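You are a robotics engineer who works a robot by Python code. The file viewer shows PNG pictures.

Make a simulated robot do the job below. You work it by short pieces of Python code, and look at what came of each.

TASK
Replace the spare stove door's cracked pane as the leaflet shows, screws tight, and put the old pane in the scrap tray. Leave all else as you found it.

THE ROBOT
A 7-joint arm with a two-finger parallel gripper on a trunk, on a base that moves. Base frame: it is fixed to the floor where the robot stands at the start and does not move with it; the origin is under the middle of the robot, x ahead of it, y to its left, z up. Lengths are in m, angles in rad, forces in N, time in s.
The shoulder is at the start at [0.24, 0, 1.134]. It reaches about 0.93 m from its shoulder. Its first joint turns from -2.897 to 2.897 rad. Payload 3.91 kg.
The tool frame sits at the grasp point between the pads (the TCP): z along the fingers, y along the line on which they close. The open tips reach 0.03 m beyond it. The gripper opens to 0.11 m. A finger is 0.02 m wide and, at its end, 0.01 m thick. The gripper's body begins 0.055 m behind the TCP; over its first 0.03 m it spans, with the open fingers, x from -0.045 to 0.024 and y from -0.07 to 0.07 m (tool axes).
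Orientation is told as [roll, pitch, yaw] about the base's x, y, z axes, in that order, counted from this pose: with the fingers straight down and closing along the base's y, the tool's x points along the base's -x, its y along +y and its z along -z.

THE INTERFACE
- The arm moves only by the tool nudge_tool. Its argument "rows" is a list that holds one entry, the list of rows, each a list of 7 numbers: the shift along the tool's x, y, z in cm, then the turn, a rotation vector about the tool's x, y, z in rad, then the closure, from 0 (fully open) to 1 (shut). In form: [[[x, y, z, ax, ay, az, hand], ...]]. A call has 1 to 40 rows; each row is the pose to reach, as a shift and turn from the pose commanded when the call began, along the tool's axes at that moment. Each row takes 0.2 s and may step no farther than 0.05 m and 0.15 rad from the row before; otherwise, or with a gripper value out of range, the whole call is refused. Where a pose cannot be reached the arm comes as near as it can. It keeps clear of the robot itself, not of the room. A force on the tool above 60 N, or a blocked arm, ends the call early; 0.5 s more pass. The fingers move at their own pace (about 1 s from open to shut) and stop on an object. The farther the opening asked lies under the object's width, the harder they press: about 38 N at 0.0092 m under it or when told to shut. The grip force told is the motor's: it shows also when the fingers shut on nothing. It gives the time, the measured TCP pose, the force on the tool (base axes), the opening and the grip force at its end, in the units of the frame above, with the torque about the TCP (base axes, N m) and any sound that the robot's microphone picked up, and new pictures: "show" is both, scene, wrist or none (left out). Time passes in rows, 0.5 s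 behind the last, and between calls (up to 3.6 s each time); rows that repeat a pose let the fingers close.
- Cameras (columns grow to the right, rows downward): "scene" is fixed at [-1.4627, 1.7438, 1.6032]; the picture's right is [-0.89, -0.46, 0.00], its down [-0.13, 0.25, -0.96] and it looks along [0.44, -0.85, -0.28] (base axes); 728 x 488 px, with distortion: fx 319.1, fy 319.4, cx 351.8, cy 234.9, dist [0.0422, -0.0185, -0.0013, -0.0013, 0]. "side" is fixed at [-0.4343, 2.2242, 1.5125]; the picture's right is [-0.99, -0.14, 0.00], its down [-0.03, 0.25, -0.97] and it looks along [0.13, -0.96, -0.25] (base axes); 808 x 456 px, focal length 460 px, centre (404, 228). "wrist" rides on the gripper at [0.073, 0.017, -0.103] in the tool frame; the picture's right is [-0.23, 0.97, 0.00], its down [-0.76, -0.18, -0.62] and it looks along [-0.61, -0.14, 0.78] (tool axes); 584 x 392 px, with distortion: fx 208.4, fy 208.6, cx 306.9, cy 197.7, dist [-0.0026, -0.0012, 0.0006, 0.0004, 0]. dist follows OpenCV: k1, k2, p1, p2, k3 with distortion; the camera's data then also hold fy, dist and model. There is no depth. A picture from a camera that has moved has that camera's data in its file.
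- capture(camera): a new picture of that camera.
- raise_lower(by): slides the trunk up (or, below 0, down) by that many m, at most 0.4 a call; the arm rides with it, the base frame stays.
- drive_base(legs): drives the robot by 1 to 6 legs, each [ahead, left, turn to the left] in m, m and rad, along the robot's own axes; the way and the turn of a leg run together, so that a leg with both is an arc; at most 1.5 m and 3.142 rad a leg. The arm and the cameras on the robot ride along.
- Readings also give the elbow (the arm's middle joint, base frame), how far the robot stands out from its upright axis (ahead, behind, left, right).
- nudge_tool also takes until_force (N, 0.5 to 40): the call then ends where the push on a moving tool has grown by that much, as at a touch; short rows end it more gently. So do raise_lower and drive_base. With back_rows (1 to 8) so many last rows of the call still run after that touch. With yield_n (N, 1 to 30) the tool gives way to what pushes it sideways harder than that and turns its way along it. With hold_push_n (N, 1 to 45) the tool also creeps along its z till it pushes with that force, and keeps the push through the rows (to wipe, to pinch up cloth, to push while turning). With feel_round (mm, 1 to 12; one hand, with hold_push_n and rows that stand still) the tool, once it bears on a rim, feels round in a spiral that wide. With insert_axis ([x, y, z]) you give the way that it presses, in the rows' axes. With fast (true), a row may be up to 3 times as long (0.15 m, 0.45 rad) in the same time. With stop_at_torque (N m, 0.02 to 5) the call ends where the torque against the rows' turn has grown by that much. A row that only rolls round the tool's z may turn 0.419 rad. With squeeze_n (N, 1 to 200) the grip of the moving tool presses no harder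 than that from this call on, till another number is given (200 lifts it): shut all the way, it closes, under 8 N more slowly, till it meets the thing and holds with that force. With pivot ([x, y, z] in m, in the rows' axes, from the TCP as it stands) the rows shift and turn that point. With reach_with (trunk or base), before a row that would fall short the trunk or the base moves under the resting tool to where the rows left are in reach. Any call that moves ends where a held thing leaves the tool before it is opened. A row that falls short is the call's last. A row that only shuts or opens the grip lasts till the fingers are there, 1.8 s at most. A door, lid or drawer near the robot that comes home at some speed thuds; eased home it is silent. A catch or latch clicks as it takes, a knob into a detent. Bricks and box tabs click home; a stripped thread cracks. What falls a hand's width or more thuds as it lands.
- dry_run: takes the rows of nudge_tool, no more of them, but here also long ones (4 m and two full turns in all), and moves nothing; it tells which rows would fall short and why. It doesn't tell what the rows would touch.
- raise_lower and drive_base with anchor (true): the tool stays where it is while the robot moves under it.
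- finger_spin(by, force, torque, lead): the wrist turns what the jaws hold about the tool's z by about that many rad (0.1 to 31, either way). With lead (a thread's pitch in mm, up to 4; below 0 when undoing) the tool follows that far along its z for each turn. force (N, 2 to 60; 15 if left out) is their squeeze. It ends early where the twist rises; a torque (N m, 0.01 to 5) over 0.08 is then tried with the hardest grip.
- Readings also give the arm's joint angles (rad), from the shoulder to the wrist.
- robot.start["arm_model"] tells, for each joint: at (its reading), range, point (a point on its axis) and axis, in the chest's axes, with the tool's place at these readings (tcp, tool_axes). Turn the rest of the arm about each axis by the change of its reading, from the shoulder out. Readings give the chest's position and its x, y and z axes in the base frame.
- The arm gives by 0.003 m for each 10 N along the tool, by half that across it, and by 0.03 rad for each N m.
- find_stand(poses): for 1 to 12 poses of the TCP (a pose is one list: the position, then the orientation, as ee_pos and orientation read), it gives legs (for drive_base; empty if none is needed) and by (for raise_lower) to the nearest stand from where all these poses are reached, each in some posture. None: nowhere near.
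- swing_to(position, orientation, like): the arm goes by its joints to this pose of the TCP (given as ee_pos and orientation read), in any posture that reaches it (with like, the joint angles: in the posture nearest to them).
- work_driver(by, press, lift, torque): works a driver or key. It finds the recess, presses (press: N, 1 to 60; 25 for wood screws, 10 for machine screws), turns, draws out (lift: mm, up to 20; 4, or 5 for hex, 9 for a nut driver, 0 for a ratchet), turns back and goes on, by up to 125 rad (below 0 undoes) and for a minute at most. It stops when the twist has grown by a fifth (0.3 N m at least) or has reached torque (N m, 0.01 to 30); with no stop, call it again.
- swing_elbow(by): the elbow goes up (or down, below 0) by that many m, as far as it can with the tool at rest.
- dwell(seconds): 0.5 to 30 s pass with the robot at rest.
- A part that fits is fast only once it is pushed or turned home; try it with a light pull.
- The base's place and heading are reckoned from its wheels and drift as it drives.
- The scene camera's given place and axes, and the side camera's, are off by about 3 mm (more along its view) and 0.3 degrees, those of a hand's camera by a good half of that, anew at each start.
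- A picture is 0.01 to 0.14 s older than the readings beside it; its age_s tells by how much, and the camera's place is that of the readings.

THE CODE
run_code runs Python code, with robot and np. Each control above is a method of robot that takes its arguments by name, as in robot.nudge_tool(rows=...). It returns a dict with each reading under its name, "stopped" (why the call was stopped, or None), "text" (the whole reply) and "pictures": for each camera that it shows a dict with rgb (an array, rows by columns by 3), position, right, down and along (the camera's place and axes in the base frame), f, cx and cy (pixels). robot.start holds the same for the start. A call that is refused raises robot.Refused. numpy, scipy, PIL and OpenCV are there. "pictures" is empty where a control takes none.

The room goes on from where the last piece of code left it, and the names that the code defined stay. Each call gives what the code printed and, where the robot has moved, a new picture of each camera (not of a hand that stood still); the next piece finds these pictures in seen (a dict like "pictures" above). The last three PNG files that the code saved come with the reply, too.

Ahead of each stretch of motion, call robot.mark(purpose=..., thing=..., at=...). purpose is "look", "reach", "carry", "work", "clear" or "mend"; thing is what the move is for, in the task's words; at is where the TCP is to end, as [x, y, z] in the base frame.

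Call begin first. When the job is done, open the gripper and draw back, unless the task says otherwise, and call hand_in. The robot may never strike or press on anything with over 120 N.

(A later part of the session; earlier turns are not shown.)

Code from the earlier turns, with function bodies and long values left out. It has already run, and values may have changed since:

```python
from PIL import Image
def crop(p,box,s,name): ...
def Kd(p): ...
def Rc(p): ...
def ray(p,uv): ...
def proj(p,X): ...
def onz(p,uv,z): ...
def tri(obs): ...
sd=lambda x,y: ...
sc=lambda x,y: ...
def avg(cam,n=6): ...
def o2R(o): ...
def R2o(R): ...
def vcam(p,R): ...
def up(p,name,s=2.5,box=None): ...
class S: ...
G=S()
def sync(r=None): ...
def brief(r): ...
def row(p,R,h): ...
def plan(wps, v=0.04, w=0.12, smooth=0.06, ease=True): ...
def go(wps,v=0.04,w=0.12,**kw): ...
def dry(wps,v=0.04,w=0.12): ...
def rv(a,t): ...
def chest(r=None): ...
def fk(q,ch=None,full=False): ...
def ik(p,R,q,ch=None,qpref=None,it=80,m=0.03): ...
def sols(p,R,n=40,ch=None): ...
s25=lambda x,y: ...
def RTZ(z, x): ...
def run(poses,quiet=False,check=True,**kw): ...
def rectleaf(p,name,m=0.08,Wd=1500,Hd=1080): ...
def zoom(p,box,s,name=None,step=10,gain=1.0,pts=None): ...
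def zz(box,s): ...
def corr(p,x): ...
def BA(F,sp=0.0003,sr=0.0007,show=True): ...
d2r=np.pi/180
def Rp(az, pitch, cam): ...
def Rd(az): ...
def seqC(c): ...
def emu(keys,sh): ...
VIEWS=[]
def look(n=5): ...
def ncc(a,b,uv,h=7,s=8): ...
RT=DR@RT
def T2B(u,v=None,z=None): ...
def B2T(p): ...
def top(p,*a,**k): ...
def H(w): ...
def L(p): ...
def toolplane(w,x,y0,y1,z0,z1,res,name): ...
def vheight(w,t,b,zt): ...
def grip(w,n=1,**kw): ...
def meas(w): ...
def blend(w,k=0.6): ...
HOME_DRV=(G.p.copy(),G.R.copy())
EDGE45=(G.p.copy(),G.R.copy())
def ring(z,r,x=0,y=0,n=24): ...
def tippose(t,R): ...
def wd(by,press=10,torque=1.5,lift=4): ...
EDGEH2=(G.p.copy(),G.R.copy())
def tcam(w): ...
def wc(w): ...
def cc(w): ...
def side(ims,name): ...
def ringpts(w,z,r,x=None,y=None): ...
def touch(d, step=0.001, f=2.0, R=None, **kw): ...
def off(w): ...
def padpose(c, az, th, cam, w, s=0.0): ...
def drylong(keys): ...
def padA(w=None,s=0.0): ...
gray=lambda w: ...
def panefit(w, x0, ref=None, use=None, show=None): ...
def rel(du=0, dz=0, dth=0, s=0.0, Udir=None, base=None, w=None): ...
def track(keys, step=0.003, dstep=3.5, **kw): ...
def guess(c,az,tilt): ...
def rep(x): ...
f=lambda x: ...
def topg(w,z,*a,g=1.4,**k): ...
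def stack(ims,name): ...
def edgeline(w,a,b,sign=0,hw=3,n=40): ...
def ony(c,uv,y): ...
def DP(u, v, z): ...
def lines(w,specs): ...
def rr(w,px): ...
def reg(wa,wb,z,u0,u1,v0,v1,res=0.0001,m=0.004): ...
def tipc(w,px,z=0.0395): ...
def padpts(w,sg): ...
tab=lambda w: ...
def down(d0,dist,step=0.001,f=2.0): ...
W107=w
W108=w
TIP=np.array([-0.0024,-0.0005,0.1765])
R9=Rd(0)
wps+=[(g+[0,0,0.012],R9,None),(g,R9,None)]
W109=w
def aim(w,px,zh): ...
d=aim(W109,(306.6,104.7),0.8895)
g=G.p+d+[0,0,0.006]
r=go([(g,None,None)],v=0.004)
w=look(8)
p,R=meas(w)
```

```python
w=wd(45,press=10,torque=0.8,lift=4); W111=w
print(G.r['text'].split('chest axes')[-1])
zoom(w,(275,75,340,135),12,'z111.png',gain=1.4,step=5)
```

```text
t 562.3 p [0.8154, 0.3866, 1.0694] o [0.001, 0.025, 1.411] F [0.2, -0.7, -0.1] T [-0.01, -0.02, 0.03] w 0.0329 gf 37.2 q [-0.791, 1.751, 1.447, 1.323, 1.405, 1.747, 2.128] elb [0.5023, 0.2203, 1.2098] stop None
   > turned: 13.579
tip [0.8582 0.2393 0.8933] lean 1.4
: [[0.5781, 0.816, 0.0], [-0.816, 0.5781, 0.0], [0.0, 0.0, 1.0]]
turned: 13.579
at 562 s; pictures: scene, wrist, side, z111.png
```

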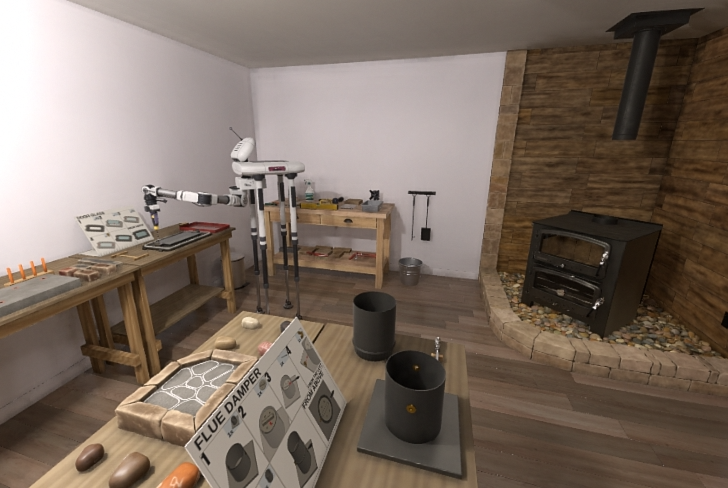

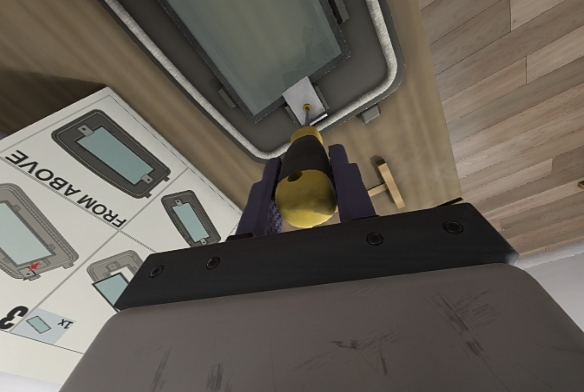

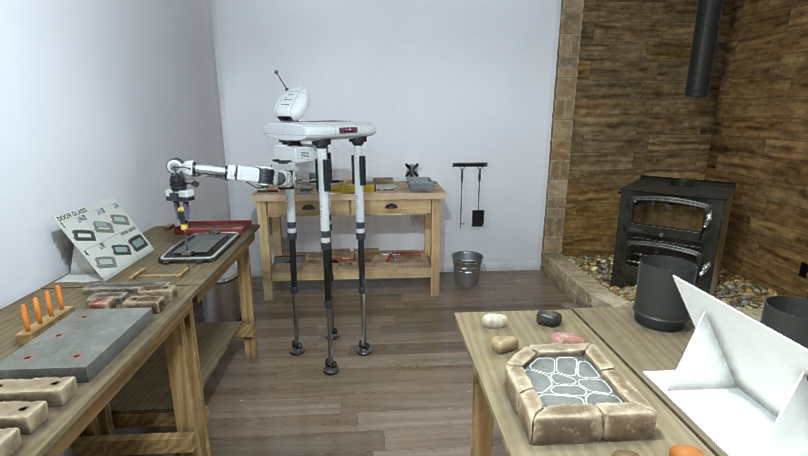

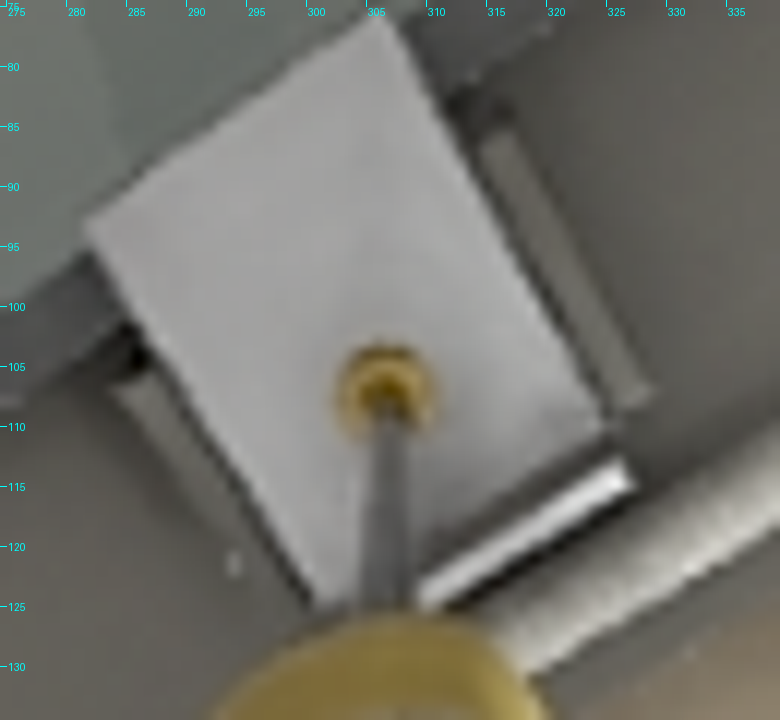

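```python
w=wd(45,press=10,torque=0.8,lift=4); W112=w
print(G.r['text'].split('chest axes')[-1])
zoom(w,(275,75,340,135),12,'z112.png',gain=1.4,step=5)
```

```text
t 607.5 p [0.8155, 0.3858, 1.0625] o [-0.001, 0.028, -2.102] F [0.2, 0.4, -0.7] T [0.04, 0.0, -0.01] w 0.0328 gf 37.3 q [-0.824, 1.885, 1.62, 1.382, 1.269, 1.562, -0.639] elb [0.4925, 0.2105, 1.2513] stop the twist has grown
   > turned: 13.212
   > stopped: the twist has grown
tip [0.8593 0.2415 0.8864] lean 1.59
: [[0.5781, 0.8159, 0.0], [-0.8159, 0.5781, 0.0], [0.0, 0.0, 1.0]]
turned: 13.212
stopped: the twist has grown
at 608 s; pictures: scene, wrist, side, z112.png
```

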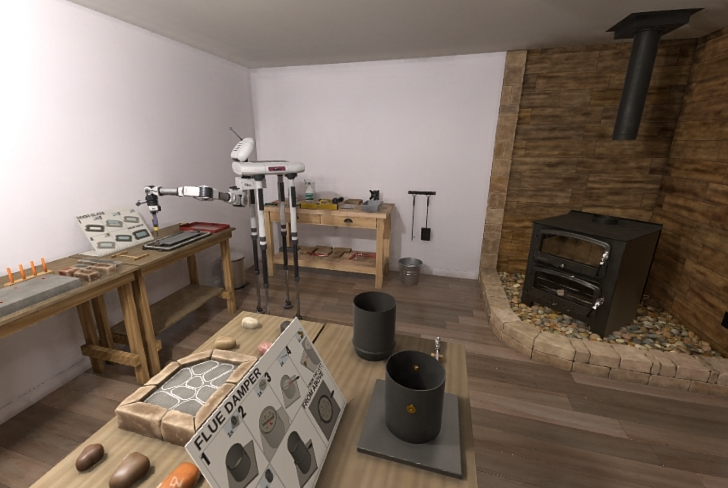

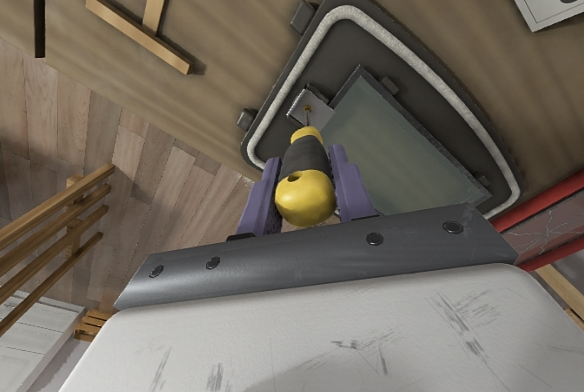

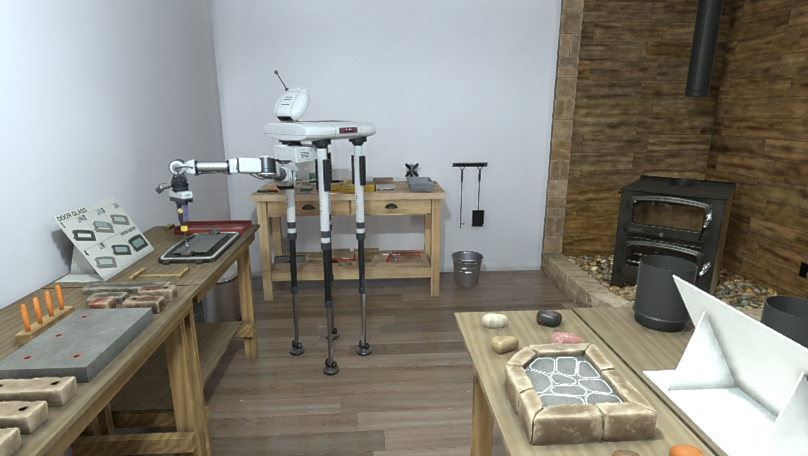

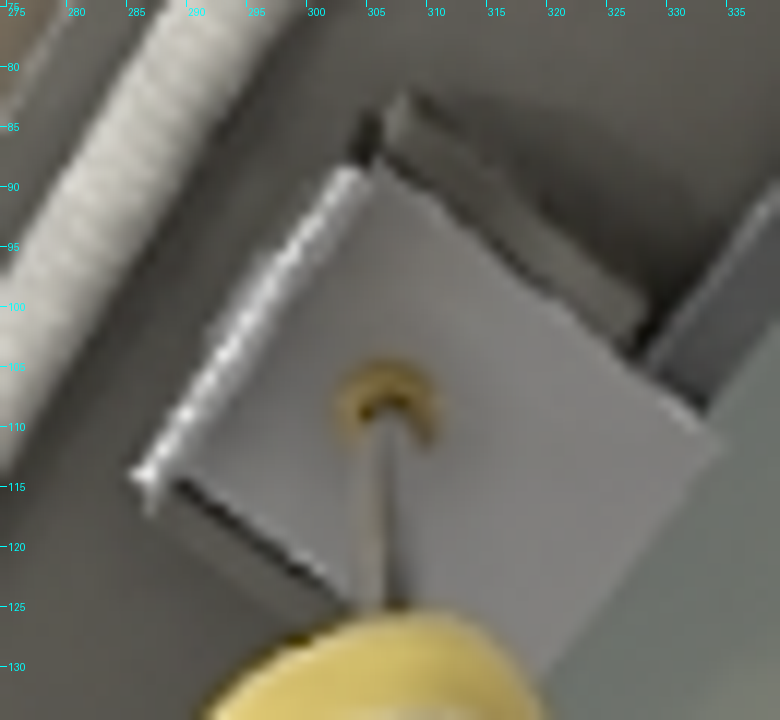

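```python
R9=Rd(0.877); g=tippose((0.8630,-0.1190,0.9035),R9)
robot.mark(purpose='reach',thing='right screw',at=L(g))
r=go([(G.p+[0,0,0.02],None,None),(tippose((0.859,0.21,0.922),R9),R9,None),(g+[0,0,0.019],R9,None),(g,R9,None)],v=0.03)
w=look(8); W113=w; p,R=meas(w); print(B2T(p),B2T(p+R@TIP))
side([zoom(x,(285,85,330,130),14,gain=1.4,step=5) for x in (W109,w)],'z113.png')
side([zoom(x,(270,90,350,230),6,gain=1.2) for x in (W109,w)],'z113b.png')
```

```text
t 610.9 p [0.8787, 0.0333, 1.081] o [0.0, -0.005, -2.105] F [0.4, -0.1, -0.3] T [0.0, -0.01, 0.02] w 0.0328 gf 37.0 q [-0.632, 1.918, 1.347, 2.122, 1.155, 1.569, -1.613] elb [0.557, 0.2042, 1.2719] stop None
   > joints allow a turn about the tool's z of: [4.712, -1.396]
   err mm [-0.7 -0.6  1. ] rot [-0.004  0.003 -0.002]
[ 0.8643 -0.1182  1.081 ] [ 0.8619 -0.1204  0.9045]
at 611 s; pictures: scene, wrist, side, z113.png, z113b.png
```

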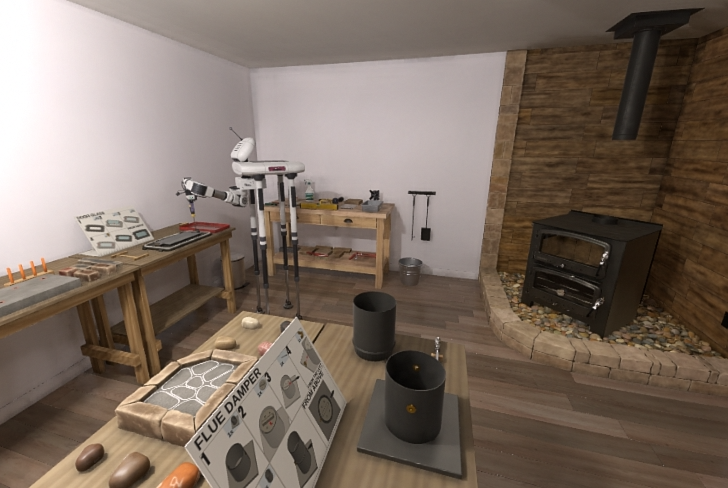

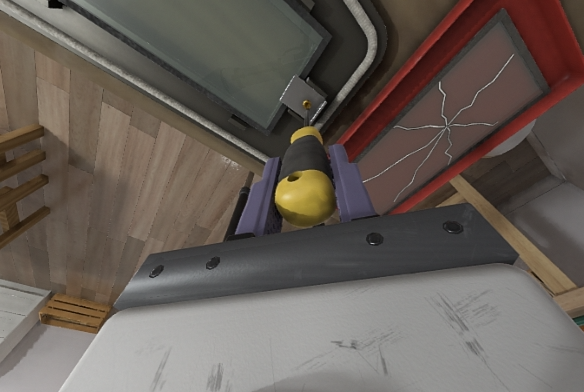

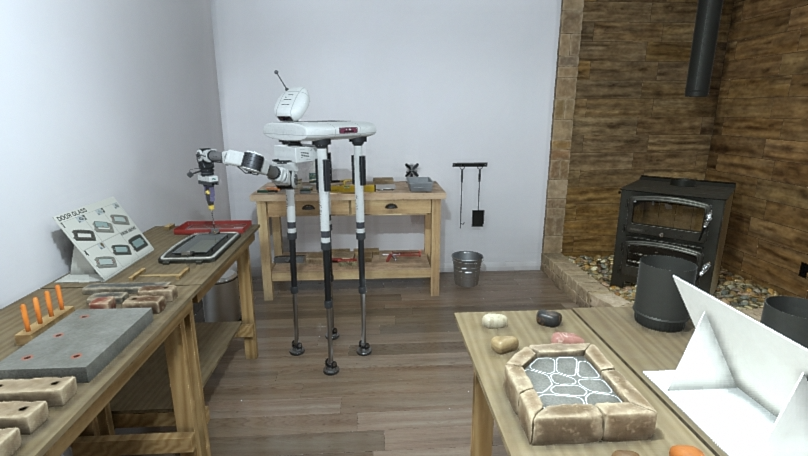

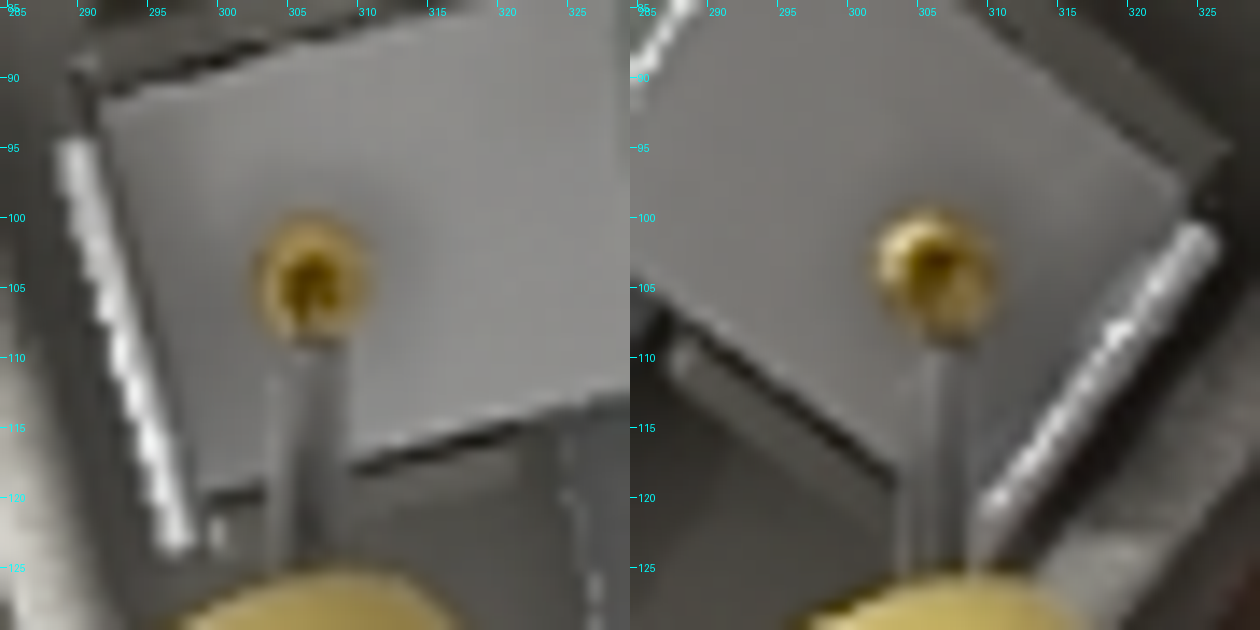

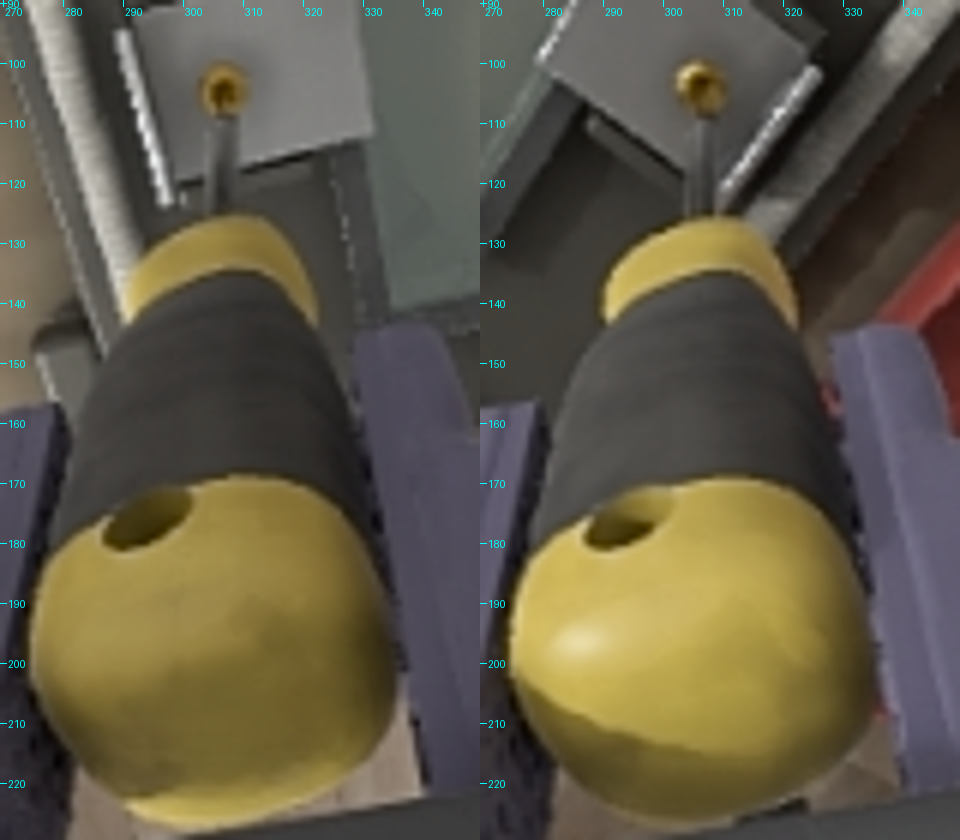

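```python
d=aim(W113,(306.3,104.1),0.8895)
assert np.linalg.norm(d[:2])<0.003
d[:2]*=0.8
g=G.p+d+[0,0,0.006]
robot.mark(purpose='work',thing='right screw',at=L(g))
r=go([(g,None,None)],v=0.004)
w=look(8); W114=w; p,R=meas(w); print(B2T(p),B2T(p+R@TIP))
w=wd(45,press=10,torque=0.8,lift=4); W115=w
print(G.r['text'].split('chest axes')[-1])
side([zoom(x,(275,75,340,135),10,gain=1.4,step=5) for x in (W114,w)],'z115.png')
```

```text
screw in tool [-0.0007 -0.0003  0.1915] move [ 0.0012  0.0011 -0.015 ]
t 611.9 p [0.8789, 0.035, 1.0707] o [0.0, -0.003, -2.105] F [0.2, -1.2, -1.6] T [-0.01, 0.0, 0.01] w 0.0328 gf 37.6 q [-0.632, 1.908, 1.368, 2.129, 1.175, 1.557, -1.613] elb [0.5607, 0.206, 1.2688] stop None
   > joints allow a turn about the tool's z of: [4.712, -1.396]
   err mm [-1.4  0.1 -0.3] rot [-0.003  0.002 -0.002]
[ 0.8651 -0.1164  1.0714] [ 0.8628 -0.1185  0.8949]
t 669.5 p [0.8776, 0.0311, 1.0691] o [0.001, 0.023, 0.323] F [0.0, -0.3, -0.3] T [0.04, -0.02, 0.02] w 0.0328 gf 37.5 q [-0.499, 1.52, 1.162, 2.129, 1.367, 1.955, 2.11] elb [0.6043, 0.2223, 1.1386] stop None
   > turned: 17.244
tip [ 0.8614 -0.1211  0.8934] lean 1.34
: [[0.5781, 0.816, -0.0001], [-0.816, 0.5781, 0.0], [0.0001, 0.0, 1.0]]
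turned: 17.244
at 670 s; pictures: scene, wrist, side, z115.png
```

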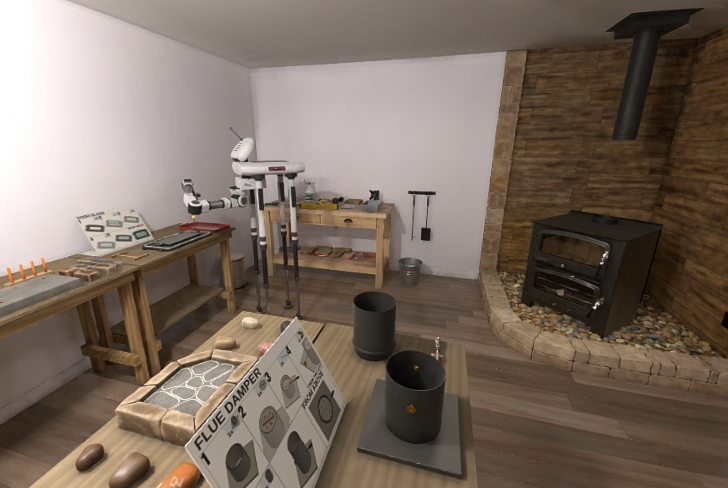

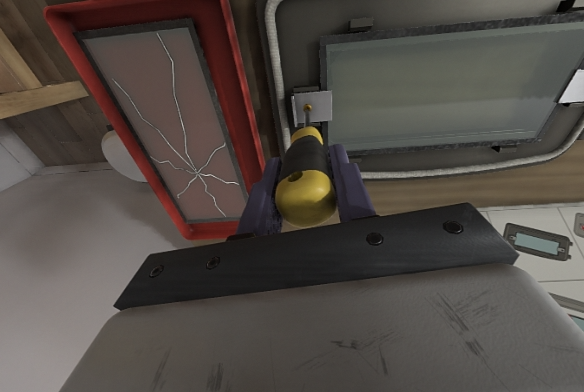

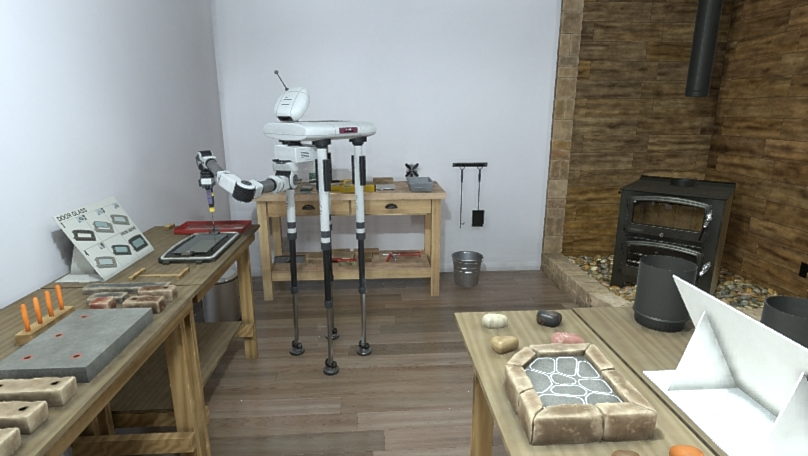

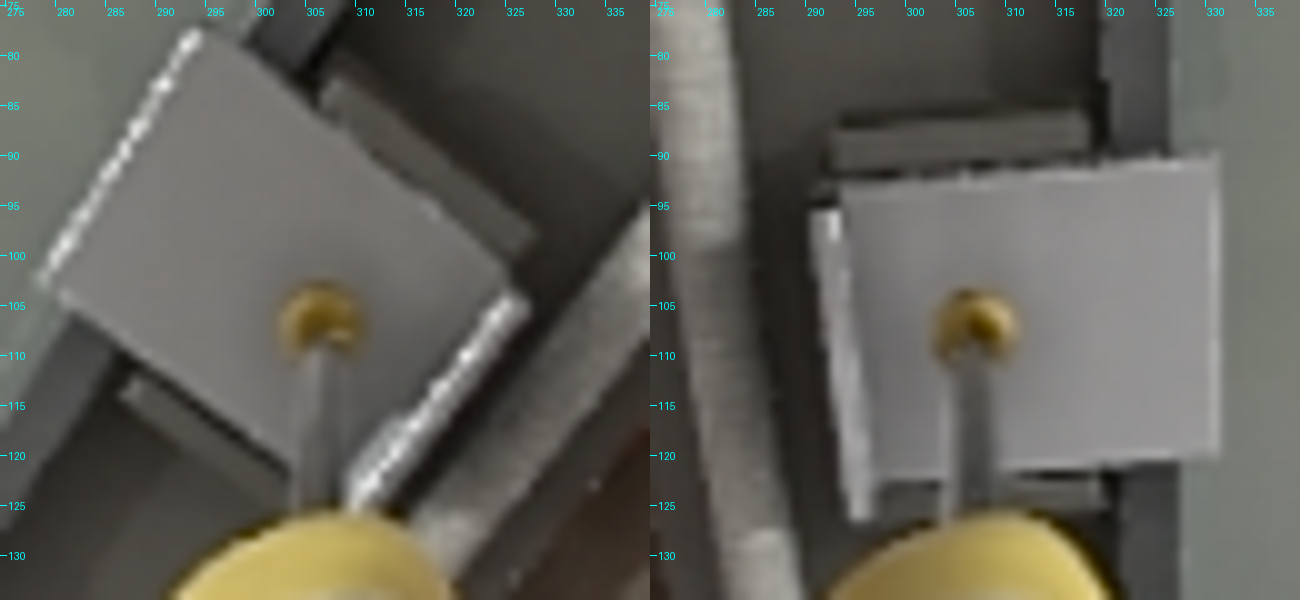

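```python
w=wd(45,press=10,torque=0.8,lift=4); W116=w
print(G.r['text'].split('chest axes')[-1])
side([zoom(x,(275,75,340,135),10,gain=1.4,step=5) for x in (W112,w)],'z116.png')
```

```text
t 702.9 p [0.8776, 0.0313, 1.0618] o [0.003, 0.027, -2.878] F [0.5, -1.3, -0.3] T [0.02, 0.04, 0.02] w 0.0328 gf 37.5 q [-0.637, 1.857, 1.356, 2.169, 1.234, 1.559, -0.873] elb [0.5579, 0.2088, 1.2511] stop the twist has grown
   > turned: 9.634
   > stopped: the twist has grown
tip [ 0.8645 -0.1196  0.8857] lean 1.57
: [[0.5781, 0.8159, 0.0001], [-0.8159, 0.5781, 0.0], [-0.0001, -0.0001, 1.0]]
turned: 9.634
stopped: the twist has grown
at 703 s; pictures: scene, wrist, side, z116.png
```

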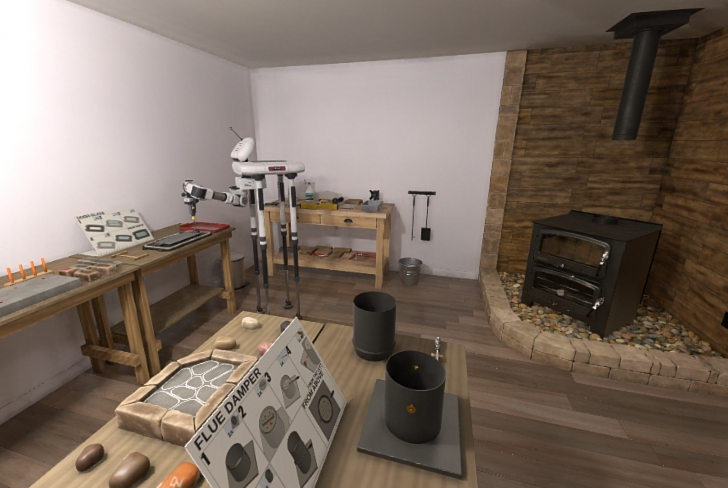

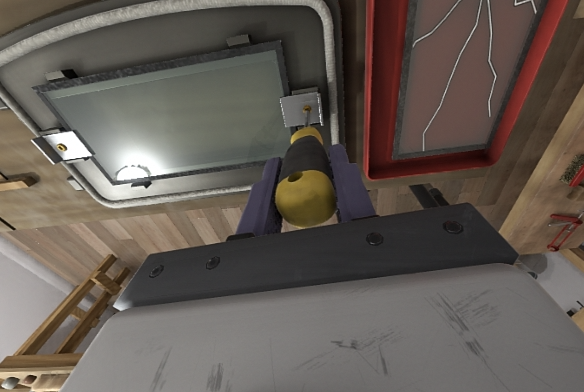

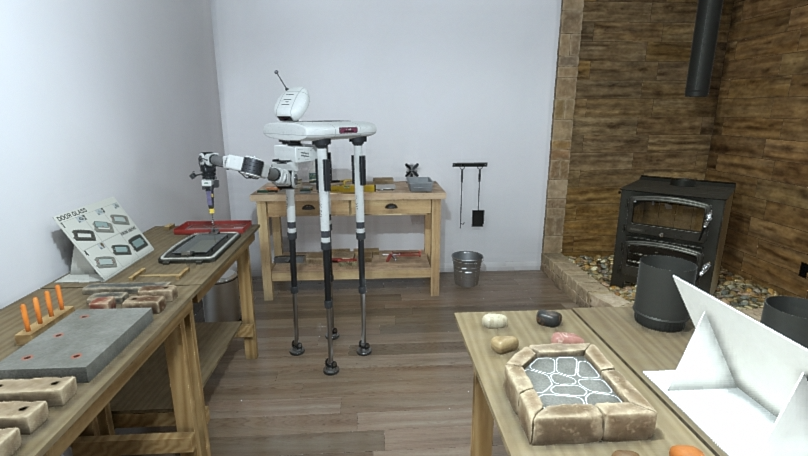

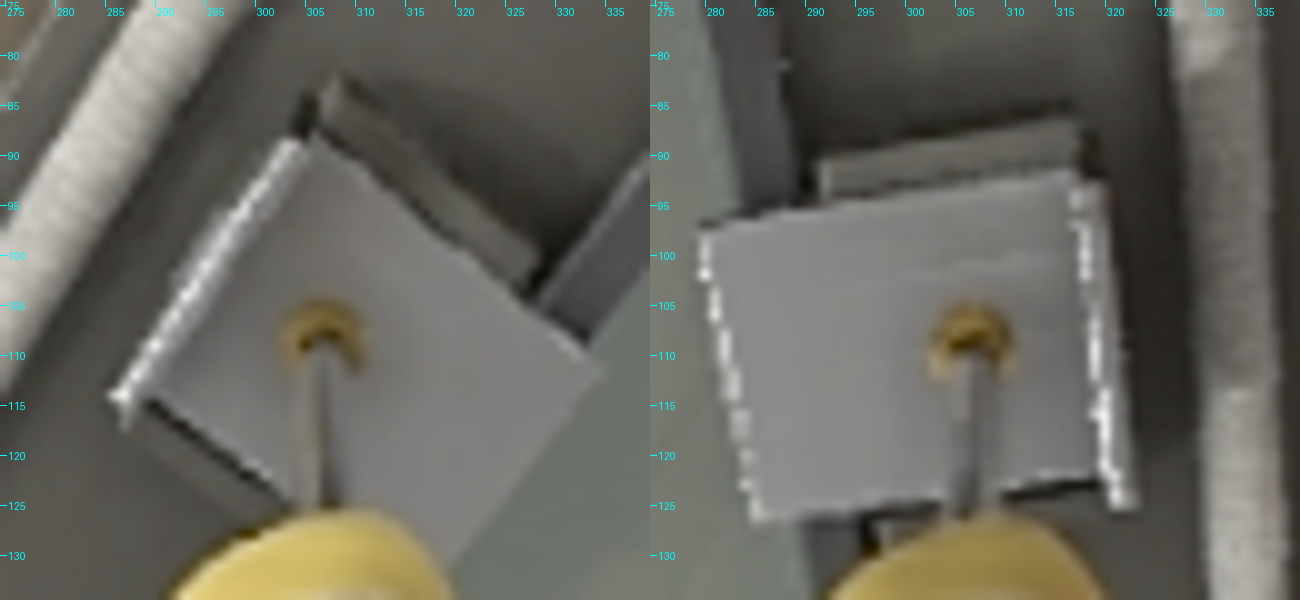

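```python
g=EDGEH2[0]
robot.mark(purpose='carry',thing='screwdriver',at=L(g))
wps=[(G.p+[0,0,0.025],None,None)]
for th,t_ in ((88,(0.865,-0.08,0.93)),(58,(0.868,0.14,0.94)),(25,(0.876,0.30,0.935))):
    R_=Rp(0,th*d2r,'top'); wps.append((tippose(t_,R_),R_,None))
wps+=[(g+[0,0,0.04],EDGEH2[1],None),(g+[0,0,0.006],None,None)]
ps=plan(wps,v=0.032,w=0.12); print(len(ps))
r=run(ps)
w=look(8); W117=w; print(B2T(meas(w)[0]))
side([zoom(x,(355,45,425,95),7,gain=1.4,step=5) for x in (VIEWS[7],W108,w)],'z117.png')
side([zoom(x,(270,90,350,230),6,gain=1.2) for x in (W108,w)],'z117b.png')
```

```text
22
t 707.7 p [0.6476, 0.4547, 0.8718] o [0.133, 1.539, -2.854] F [0.0, -0.2, -1.0] T [-0.07, 0.05, 0.01] w 0.0328 gf 37.4 q [-1.351, 0.679, 0.997, 1.265, 1.082, 1.22, 1.457] elb [0.3913, 0.0649, 0.8738] stop None
   > joints allow a turn about the tool's z of: [1.571, -5.411]
   err mm [2.  1.2 0.7] rot [-0.002  0.001 -0.003]
[0.7033 0.3359 0.8713]
at 708 s; pictures: scene, wrist, side, z117.png, z117b.png
```

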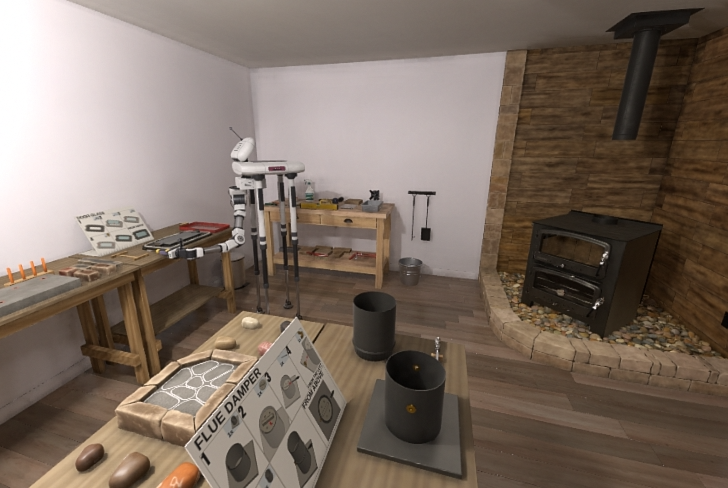

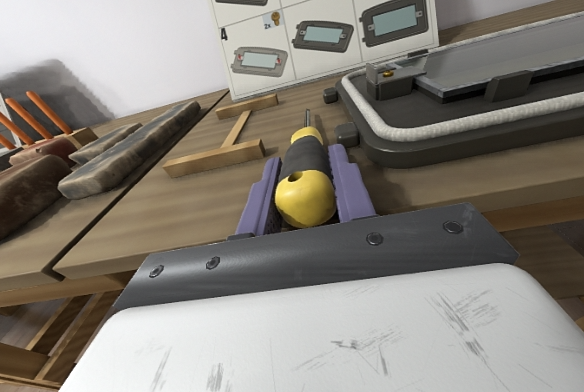

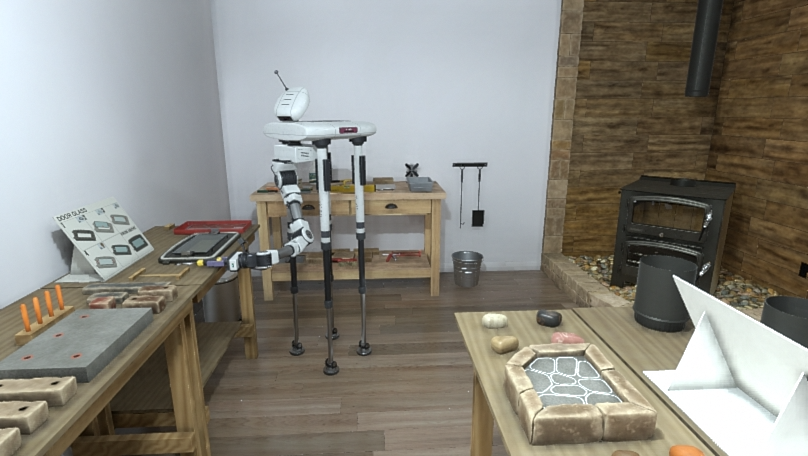

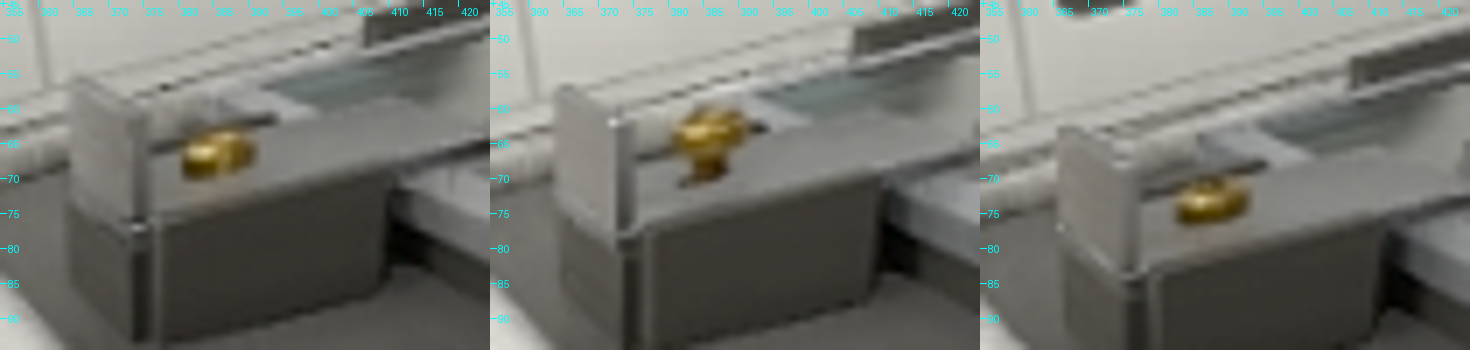

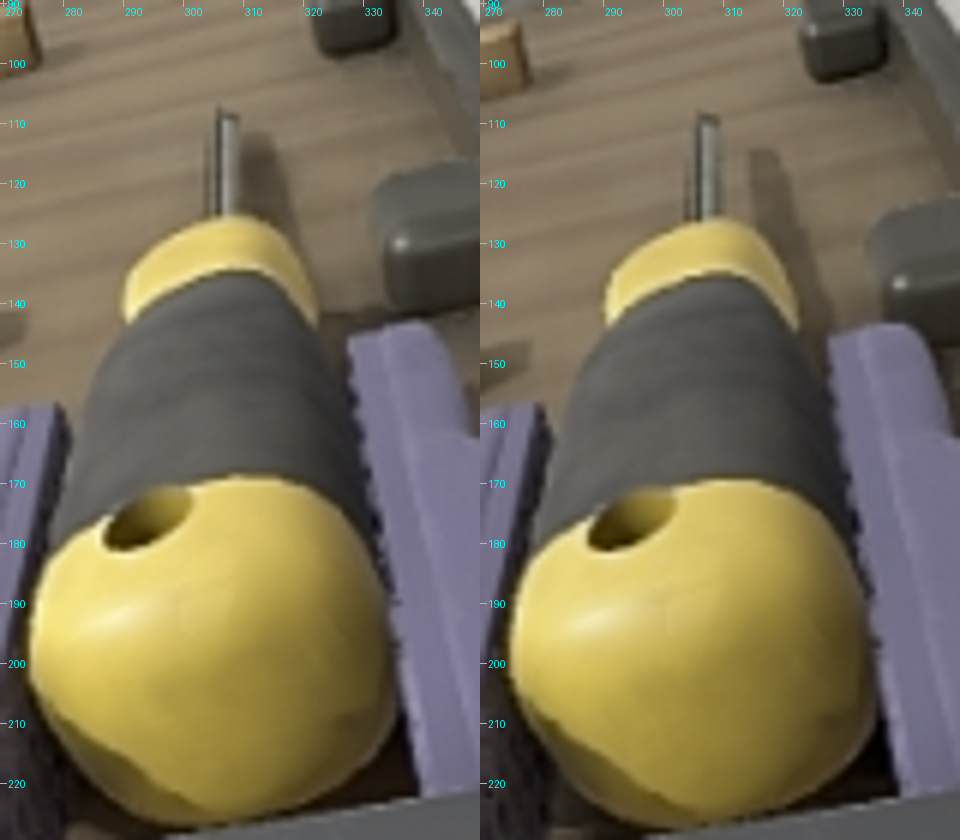

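```python
w=down([-0.0005,-0.0003,0],0.0086,step=0.0012,f=2.0)
r=grip(0.041,1)
robot.mark(purpose='reach',thing='screwdriver',at=L(EDGE45[0]))
c_=T2B(0.7105,0.3342,0.865); wps=[]
for th,d_ in ((14,.012),(26,.016),(38,.019),(50,0.0225)):
    R_=Rp(0,th*d2r,'top'); wps.append((c_-d_*R_[:,2],R_,None))
r=go(wps,v=0.02,w=0.085)
w=look(5); W118=w; print(B2T(meas(w)[0]))
side([zoom(x,(230,0,390,240),4,gain=1.2,step=20) for x in (VIEWS[5],w)],'z118.png')
```

```text
t 709.8 p [0.646, 0.4539, 0.8675] o [0.15, 1.536, -2.836] F [0.2, -0.1, -1.3] T [-0.03, 0.06, 0.01] w 0.0328 gf 37.2 q [-1.351, 0.674, 0.998, 1.257, 1.084, 1.223, 1.466] elb [0.3902, 0.0644, 0.8739] stop stopped in row 7: the force on the tool changed by as much as was asked; the commanded pose now lies on the row's line, as far along as the tool got
   > joints allow a turn about the tool's z of: [1.571, -5.411]
   > stopped in row 7: the force on the tool changed by as much as was asked; the commanded pose now lies on the row's line, as far along as the tool got
   err mm [0. 0. 0.] rot [0. 0. 0.]
   at [0.7015 0.3353 0.8665]
t 710.5 p [0.646, 0.4539, 0.8676] o [0.143, 1.536, -2.844] F [0.4, -0.3, 0.0] T [0.01, -0.02, 0.01] w 0.0405 gf 0.1 q [-1.351, 0.674, 0.998, 1.257, 1.084, 1.225, 1.468] elb [0.3902, 0.0644, 0.8739] stop None
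   > mean force: [0.18, -0.18, -0.01]
   > joints allow a turn about the tool's z of: [1.571, -5.411]
   err mm [0.8 0.7 1.1] rot [-0.003  0.004 -0.003]
t 713.3 p [0.641, 0.4546, 0.8808] o [-0.003, 0.696, -2.979] F [-0.2, 0.0, -0.4] T [0.03, -0.02, 0.0] w 0.0405 gf 0.1 q [-1.377, 1.077, 1.292, 1.497, 1.597, 1.288, 0.819] elb [0.3322, 0.1248, 0.9828] stop None
   > joints allow a turn about the tool's z of: [2.094, -3.84]
   err mm [ 0.9  2.1 -1.4] rot [0.002 0.002 0.003]
[0.6968 0.3356 0.8808]
at 713 s; pictures: scene, wrist, side, z118.png
```

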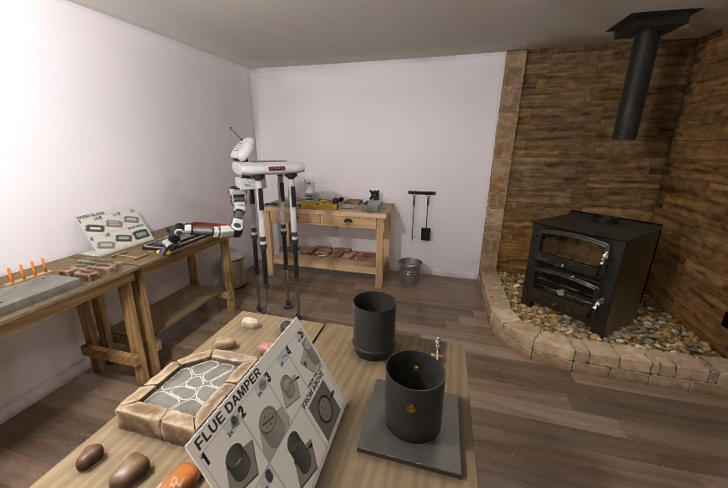

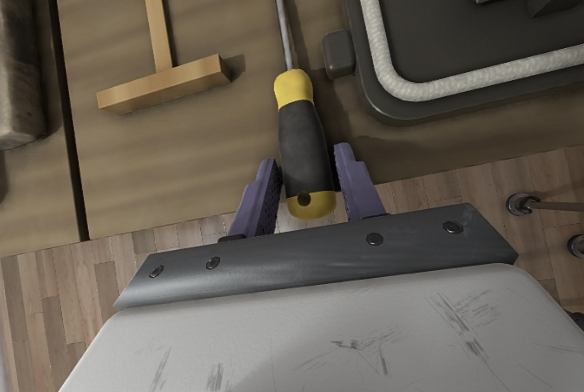

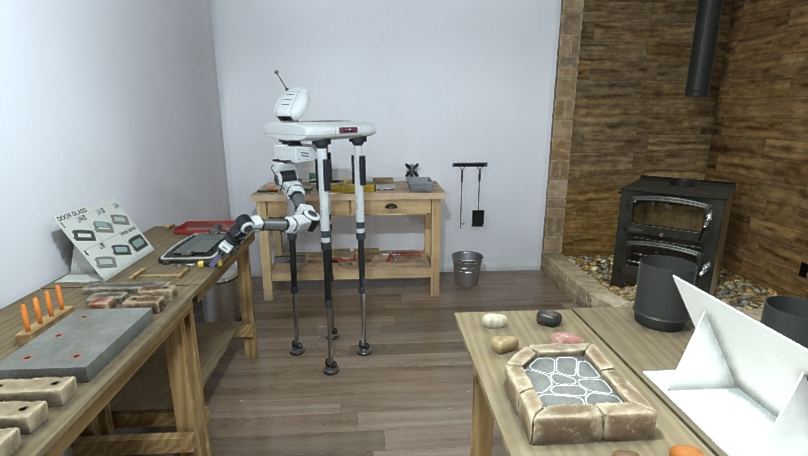

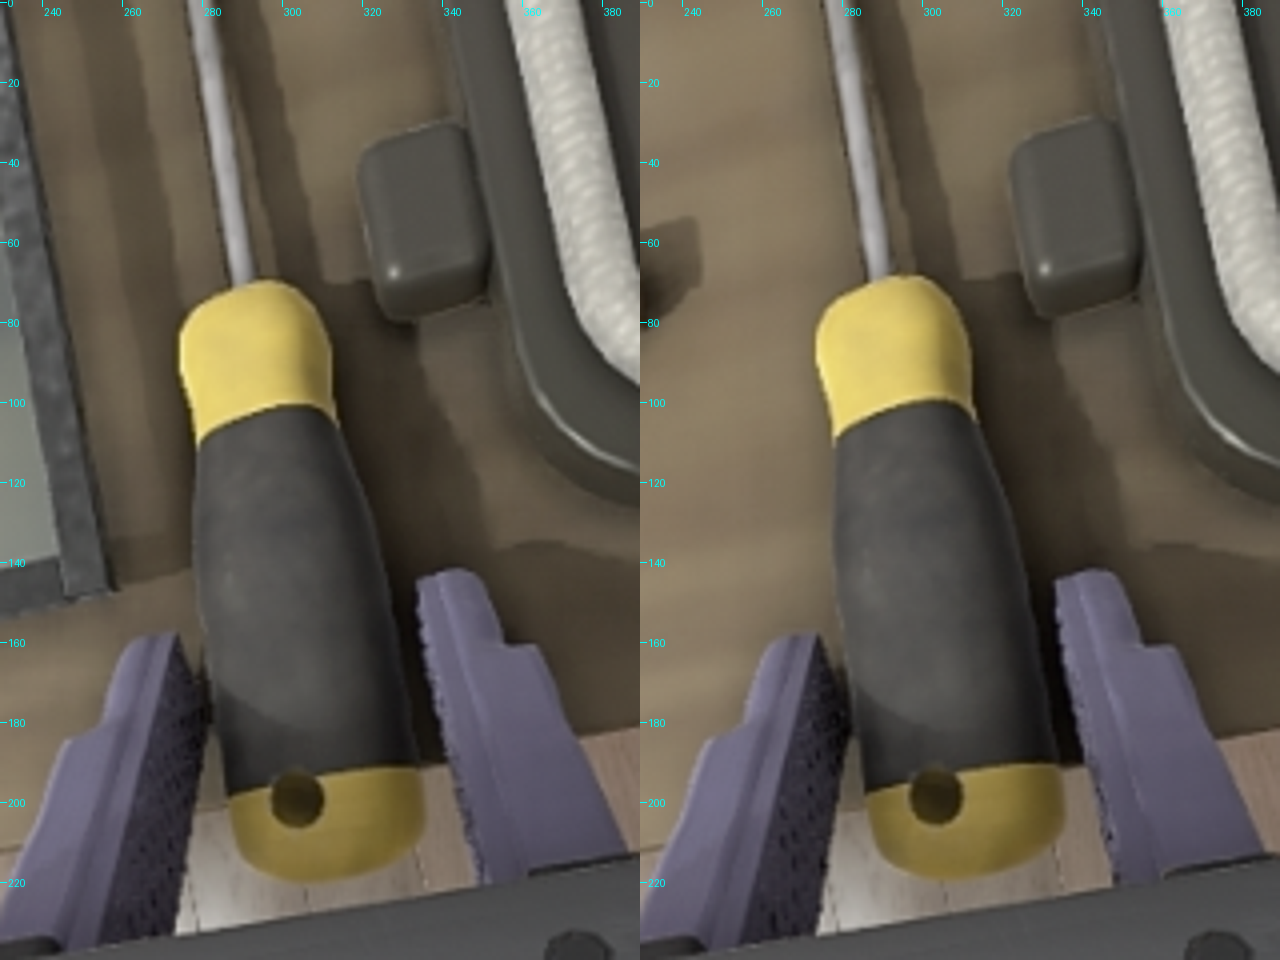

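```python
r=grip(0.0,1)
assert 0.029<r['grip_width']<0.036
g=HOME_DRV[0]
robot.mark(purpose='carry',thing='screwdriver',at=L(g))
r=go([(G.p+[0,0,0.055],None,None),(T2B(0.715,0.295,0.96),None,None),(T2B(0.83,0.09,0.965),HOME_DRV[1],None),(T2B(1.035,-0.103,0.945),None,None),(g+[0,0,0.03],None,None),(g+[0,0,0.007],None,None)],v=0.03)
w=look(5); W119=w; print(B2T(meas(w)[0]))
side([Image.fromarray(x['rgb']) for x in (VIEWS[2],w)],'z119.png')
```

```text
t 714.1 p [0.641, 0.4546, 0.8808] o [-0.003, 0.697, -2.98] F [0.0, 0.2, -0.3] T [0.04, 0.02, 0.01] w 0.0323 gf 38.0 q [-1.377, 1.077, 1.292, 1.497, 1.597, 1.288, 0.82] elb [0.3322, 0.1248, 0.9828] stop None
   > mean force: [0.07, 0.1, -0.07]
   > joints allow a turn about the tool's z of: [2.094, -3.84]
   err mm [ 0.9  2.1 -1.4] rot [0.002 0.001 0.002]
t 719.4 p [1.0598, 0.0737, 0.8885] o [0.0, 0.697, -2.955] F [0.1, -0.1, -0.5] T [0.0, 0.09, 0.0] w 0.0323 gf 37.7 q [-0.503, 1.056, 1.501, 1.99, 2.442, 1.264, -0.651] elb [0.6009, 0.1781, 0.9684] stop None
   > joints allow a turn about the tool's z of: [4.887, -2.967]
   err mm [ 1.  -0.1  0.5] rot [-0.001  0.001 -0.001]
[ 1.0493 -0.1073  0.8885]
at 719 s; pictures: scene, wrist, side, z119.png
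```

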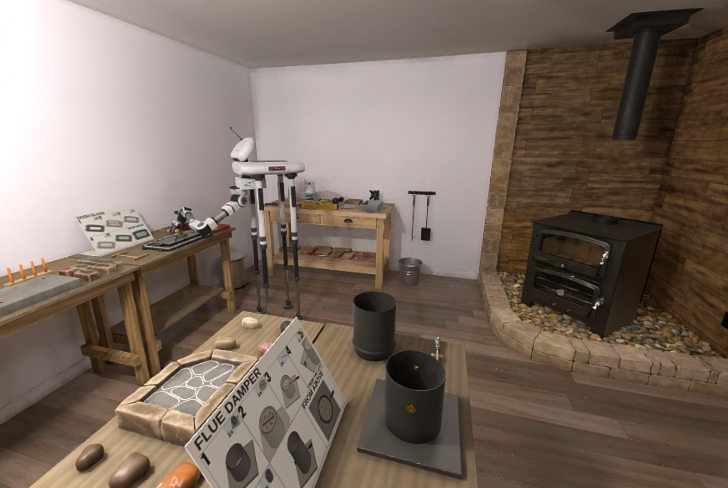

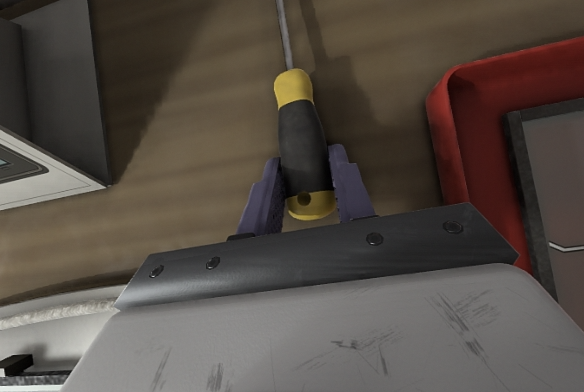

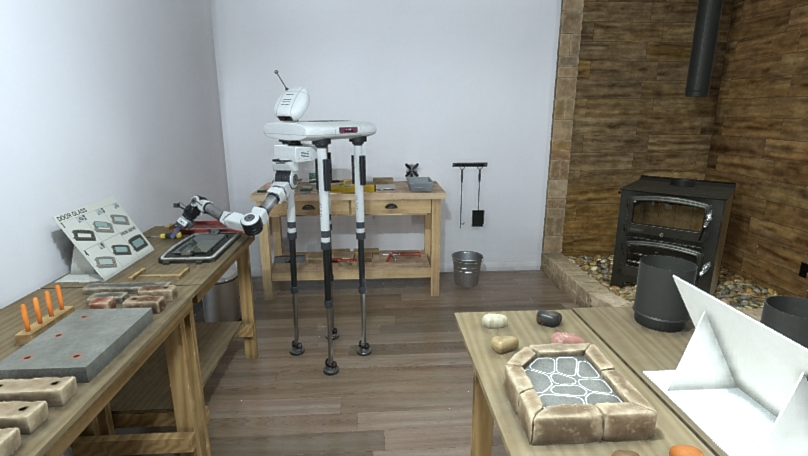

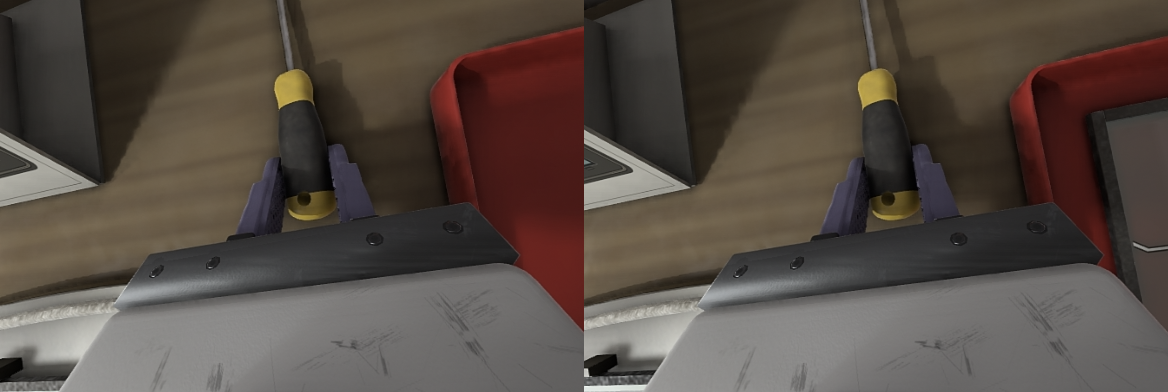

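```python
w=down([0,0,0],0.0105,step=0.0012,f=2.0)
g=T2B(0.88,-0.03,1.06)
robot.mark(purpose='clear',thing='screwdriver',at=L(g))
r=grip(0.055,1)
r=go([(G.p+RT@np.array([-0.008,0,0.04]),None,None),(T2B(0.99,-0.09,0.99),None,H(0.08)),(g,Rp(0.025,56*d2r,'top'),0.0)],v=0.028)
w=look(8); W120=w; print(B2T(meas(w)[0]))
up(w,'w120.png',2.2)
topg(w,0.878,0.70,1.26,-0.46,0.36,0.0006,'t120.png',0.05,g=1.3)
S120=avg('side',8)
a=robot.start['pictures']['side']['rgb']; 
stack([Image.fromarray(x).crop((0,185,290,330)).resize((1450,725),Image.BICUBIC) for x in (a,S120['rgb'])],'s120.png')
```

```text
t 721.6 p [1.058, 0.0733, 0.8815] o [0.0, 0.697, -2.955] F [-0.7, -0.5, 0.4] T [0.0, 0.03, 0.01] w 0.0323 gf 37.6 q [-0.511, 1.044, 1.515, 1.988, 2.456, 1.251, -0.648] elb [0.5963, 0.1746, 0.9649] stop stopped in row 9: the force on the tool changed by as much as was asked; the commanded pose now lies on the row's line, as far along as the tool got
   > joints allow a turn about the tool's z of: [4.887, -2.967]
   > stopped in row 9: the force on the tool changed by as much as was asked; the commanded pose now lies on the row's line, as far along as the tool got
   err mm [0. 0. 0.] rot [0. 0. 0.]
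   at [ 1.0478 -0.1074  0.881 ]
t 722.7 p [1.0581, 0.0733, 0.8815] o [0.0, 0.697, -2.955] F [0.3, 0.7, 0.3] T [0.01, -0.02, -0.02] w 0.055 gf 0.0 q [-0.511, 1.044, 1.515, 1.988, 2.456, 1.251, -0.648] elb [0.5963, 0.1746, 0.9649] stop None
   > mean force: [-0.06, 0.13, 0.11]
   > joints allow a turn about the tool's z of: [4.887, -2.967]
   err mm [-0.7 -0.5  0.5] rot [-0.001  0.001 -0.001]
t 725.5 p [0.8789, 0.1246, 1.0597] o [0.0, 0.596, -2.956] F [-0.3, 0.1, 0.3] T [-0.01, 0.02, 0.0] w 0.1099 gf 0.1 q [-0.871, 1.251, 1.133, 2.342, 1.85, 1.604, -0.548] elb [0.4745, 0.2094, 1.0466] stop None
   > joints allow a turn about the tool's z of: [3.665, -2.618]
   err mm [-1.4  2.  -0.3] rot [ 0.    -0.003 -0.001]
[ 0.8791 -0.0278  1.0591]
at 725 s; pictures: scene, wrist, side, w120.png, t120.png, s120.png
```

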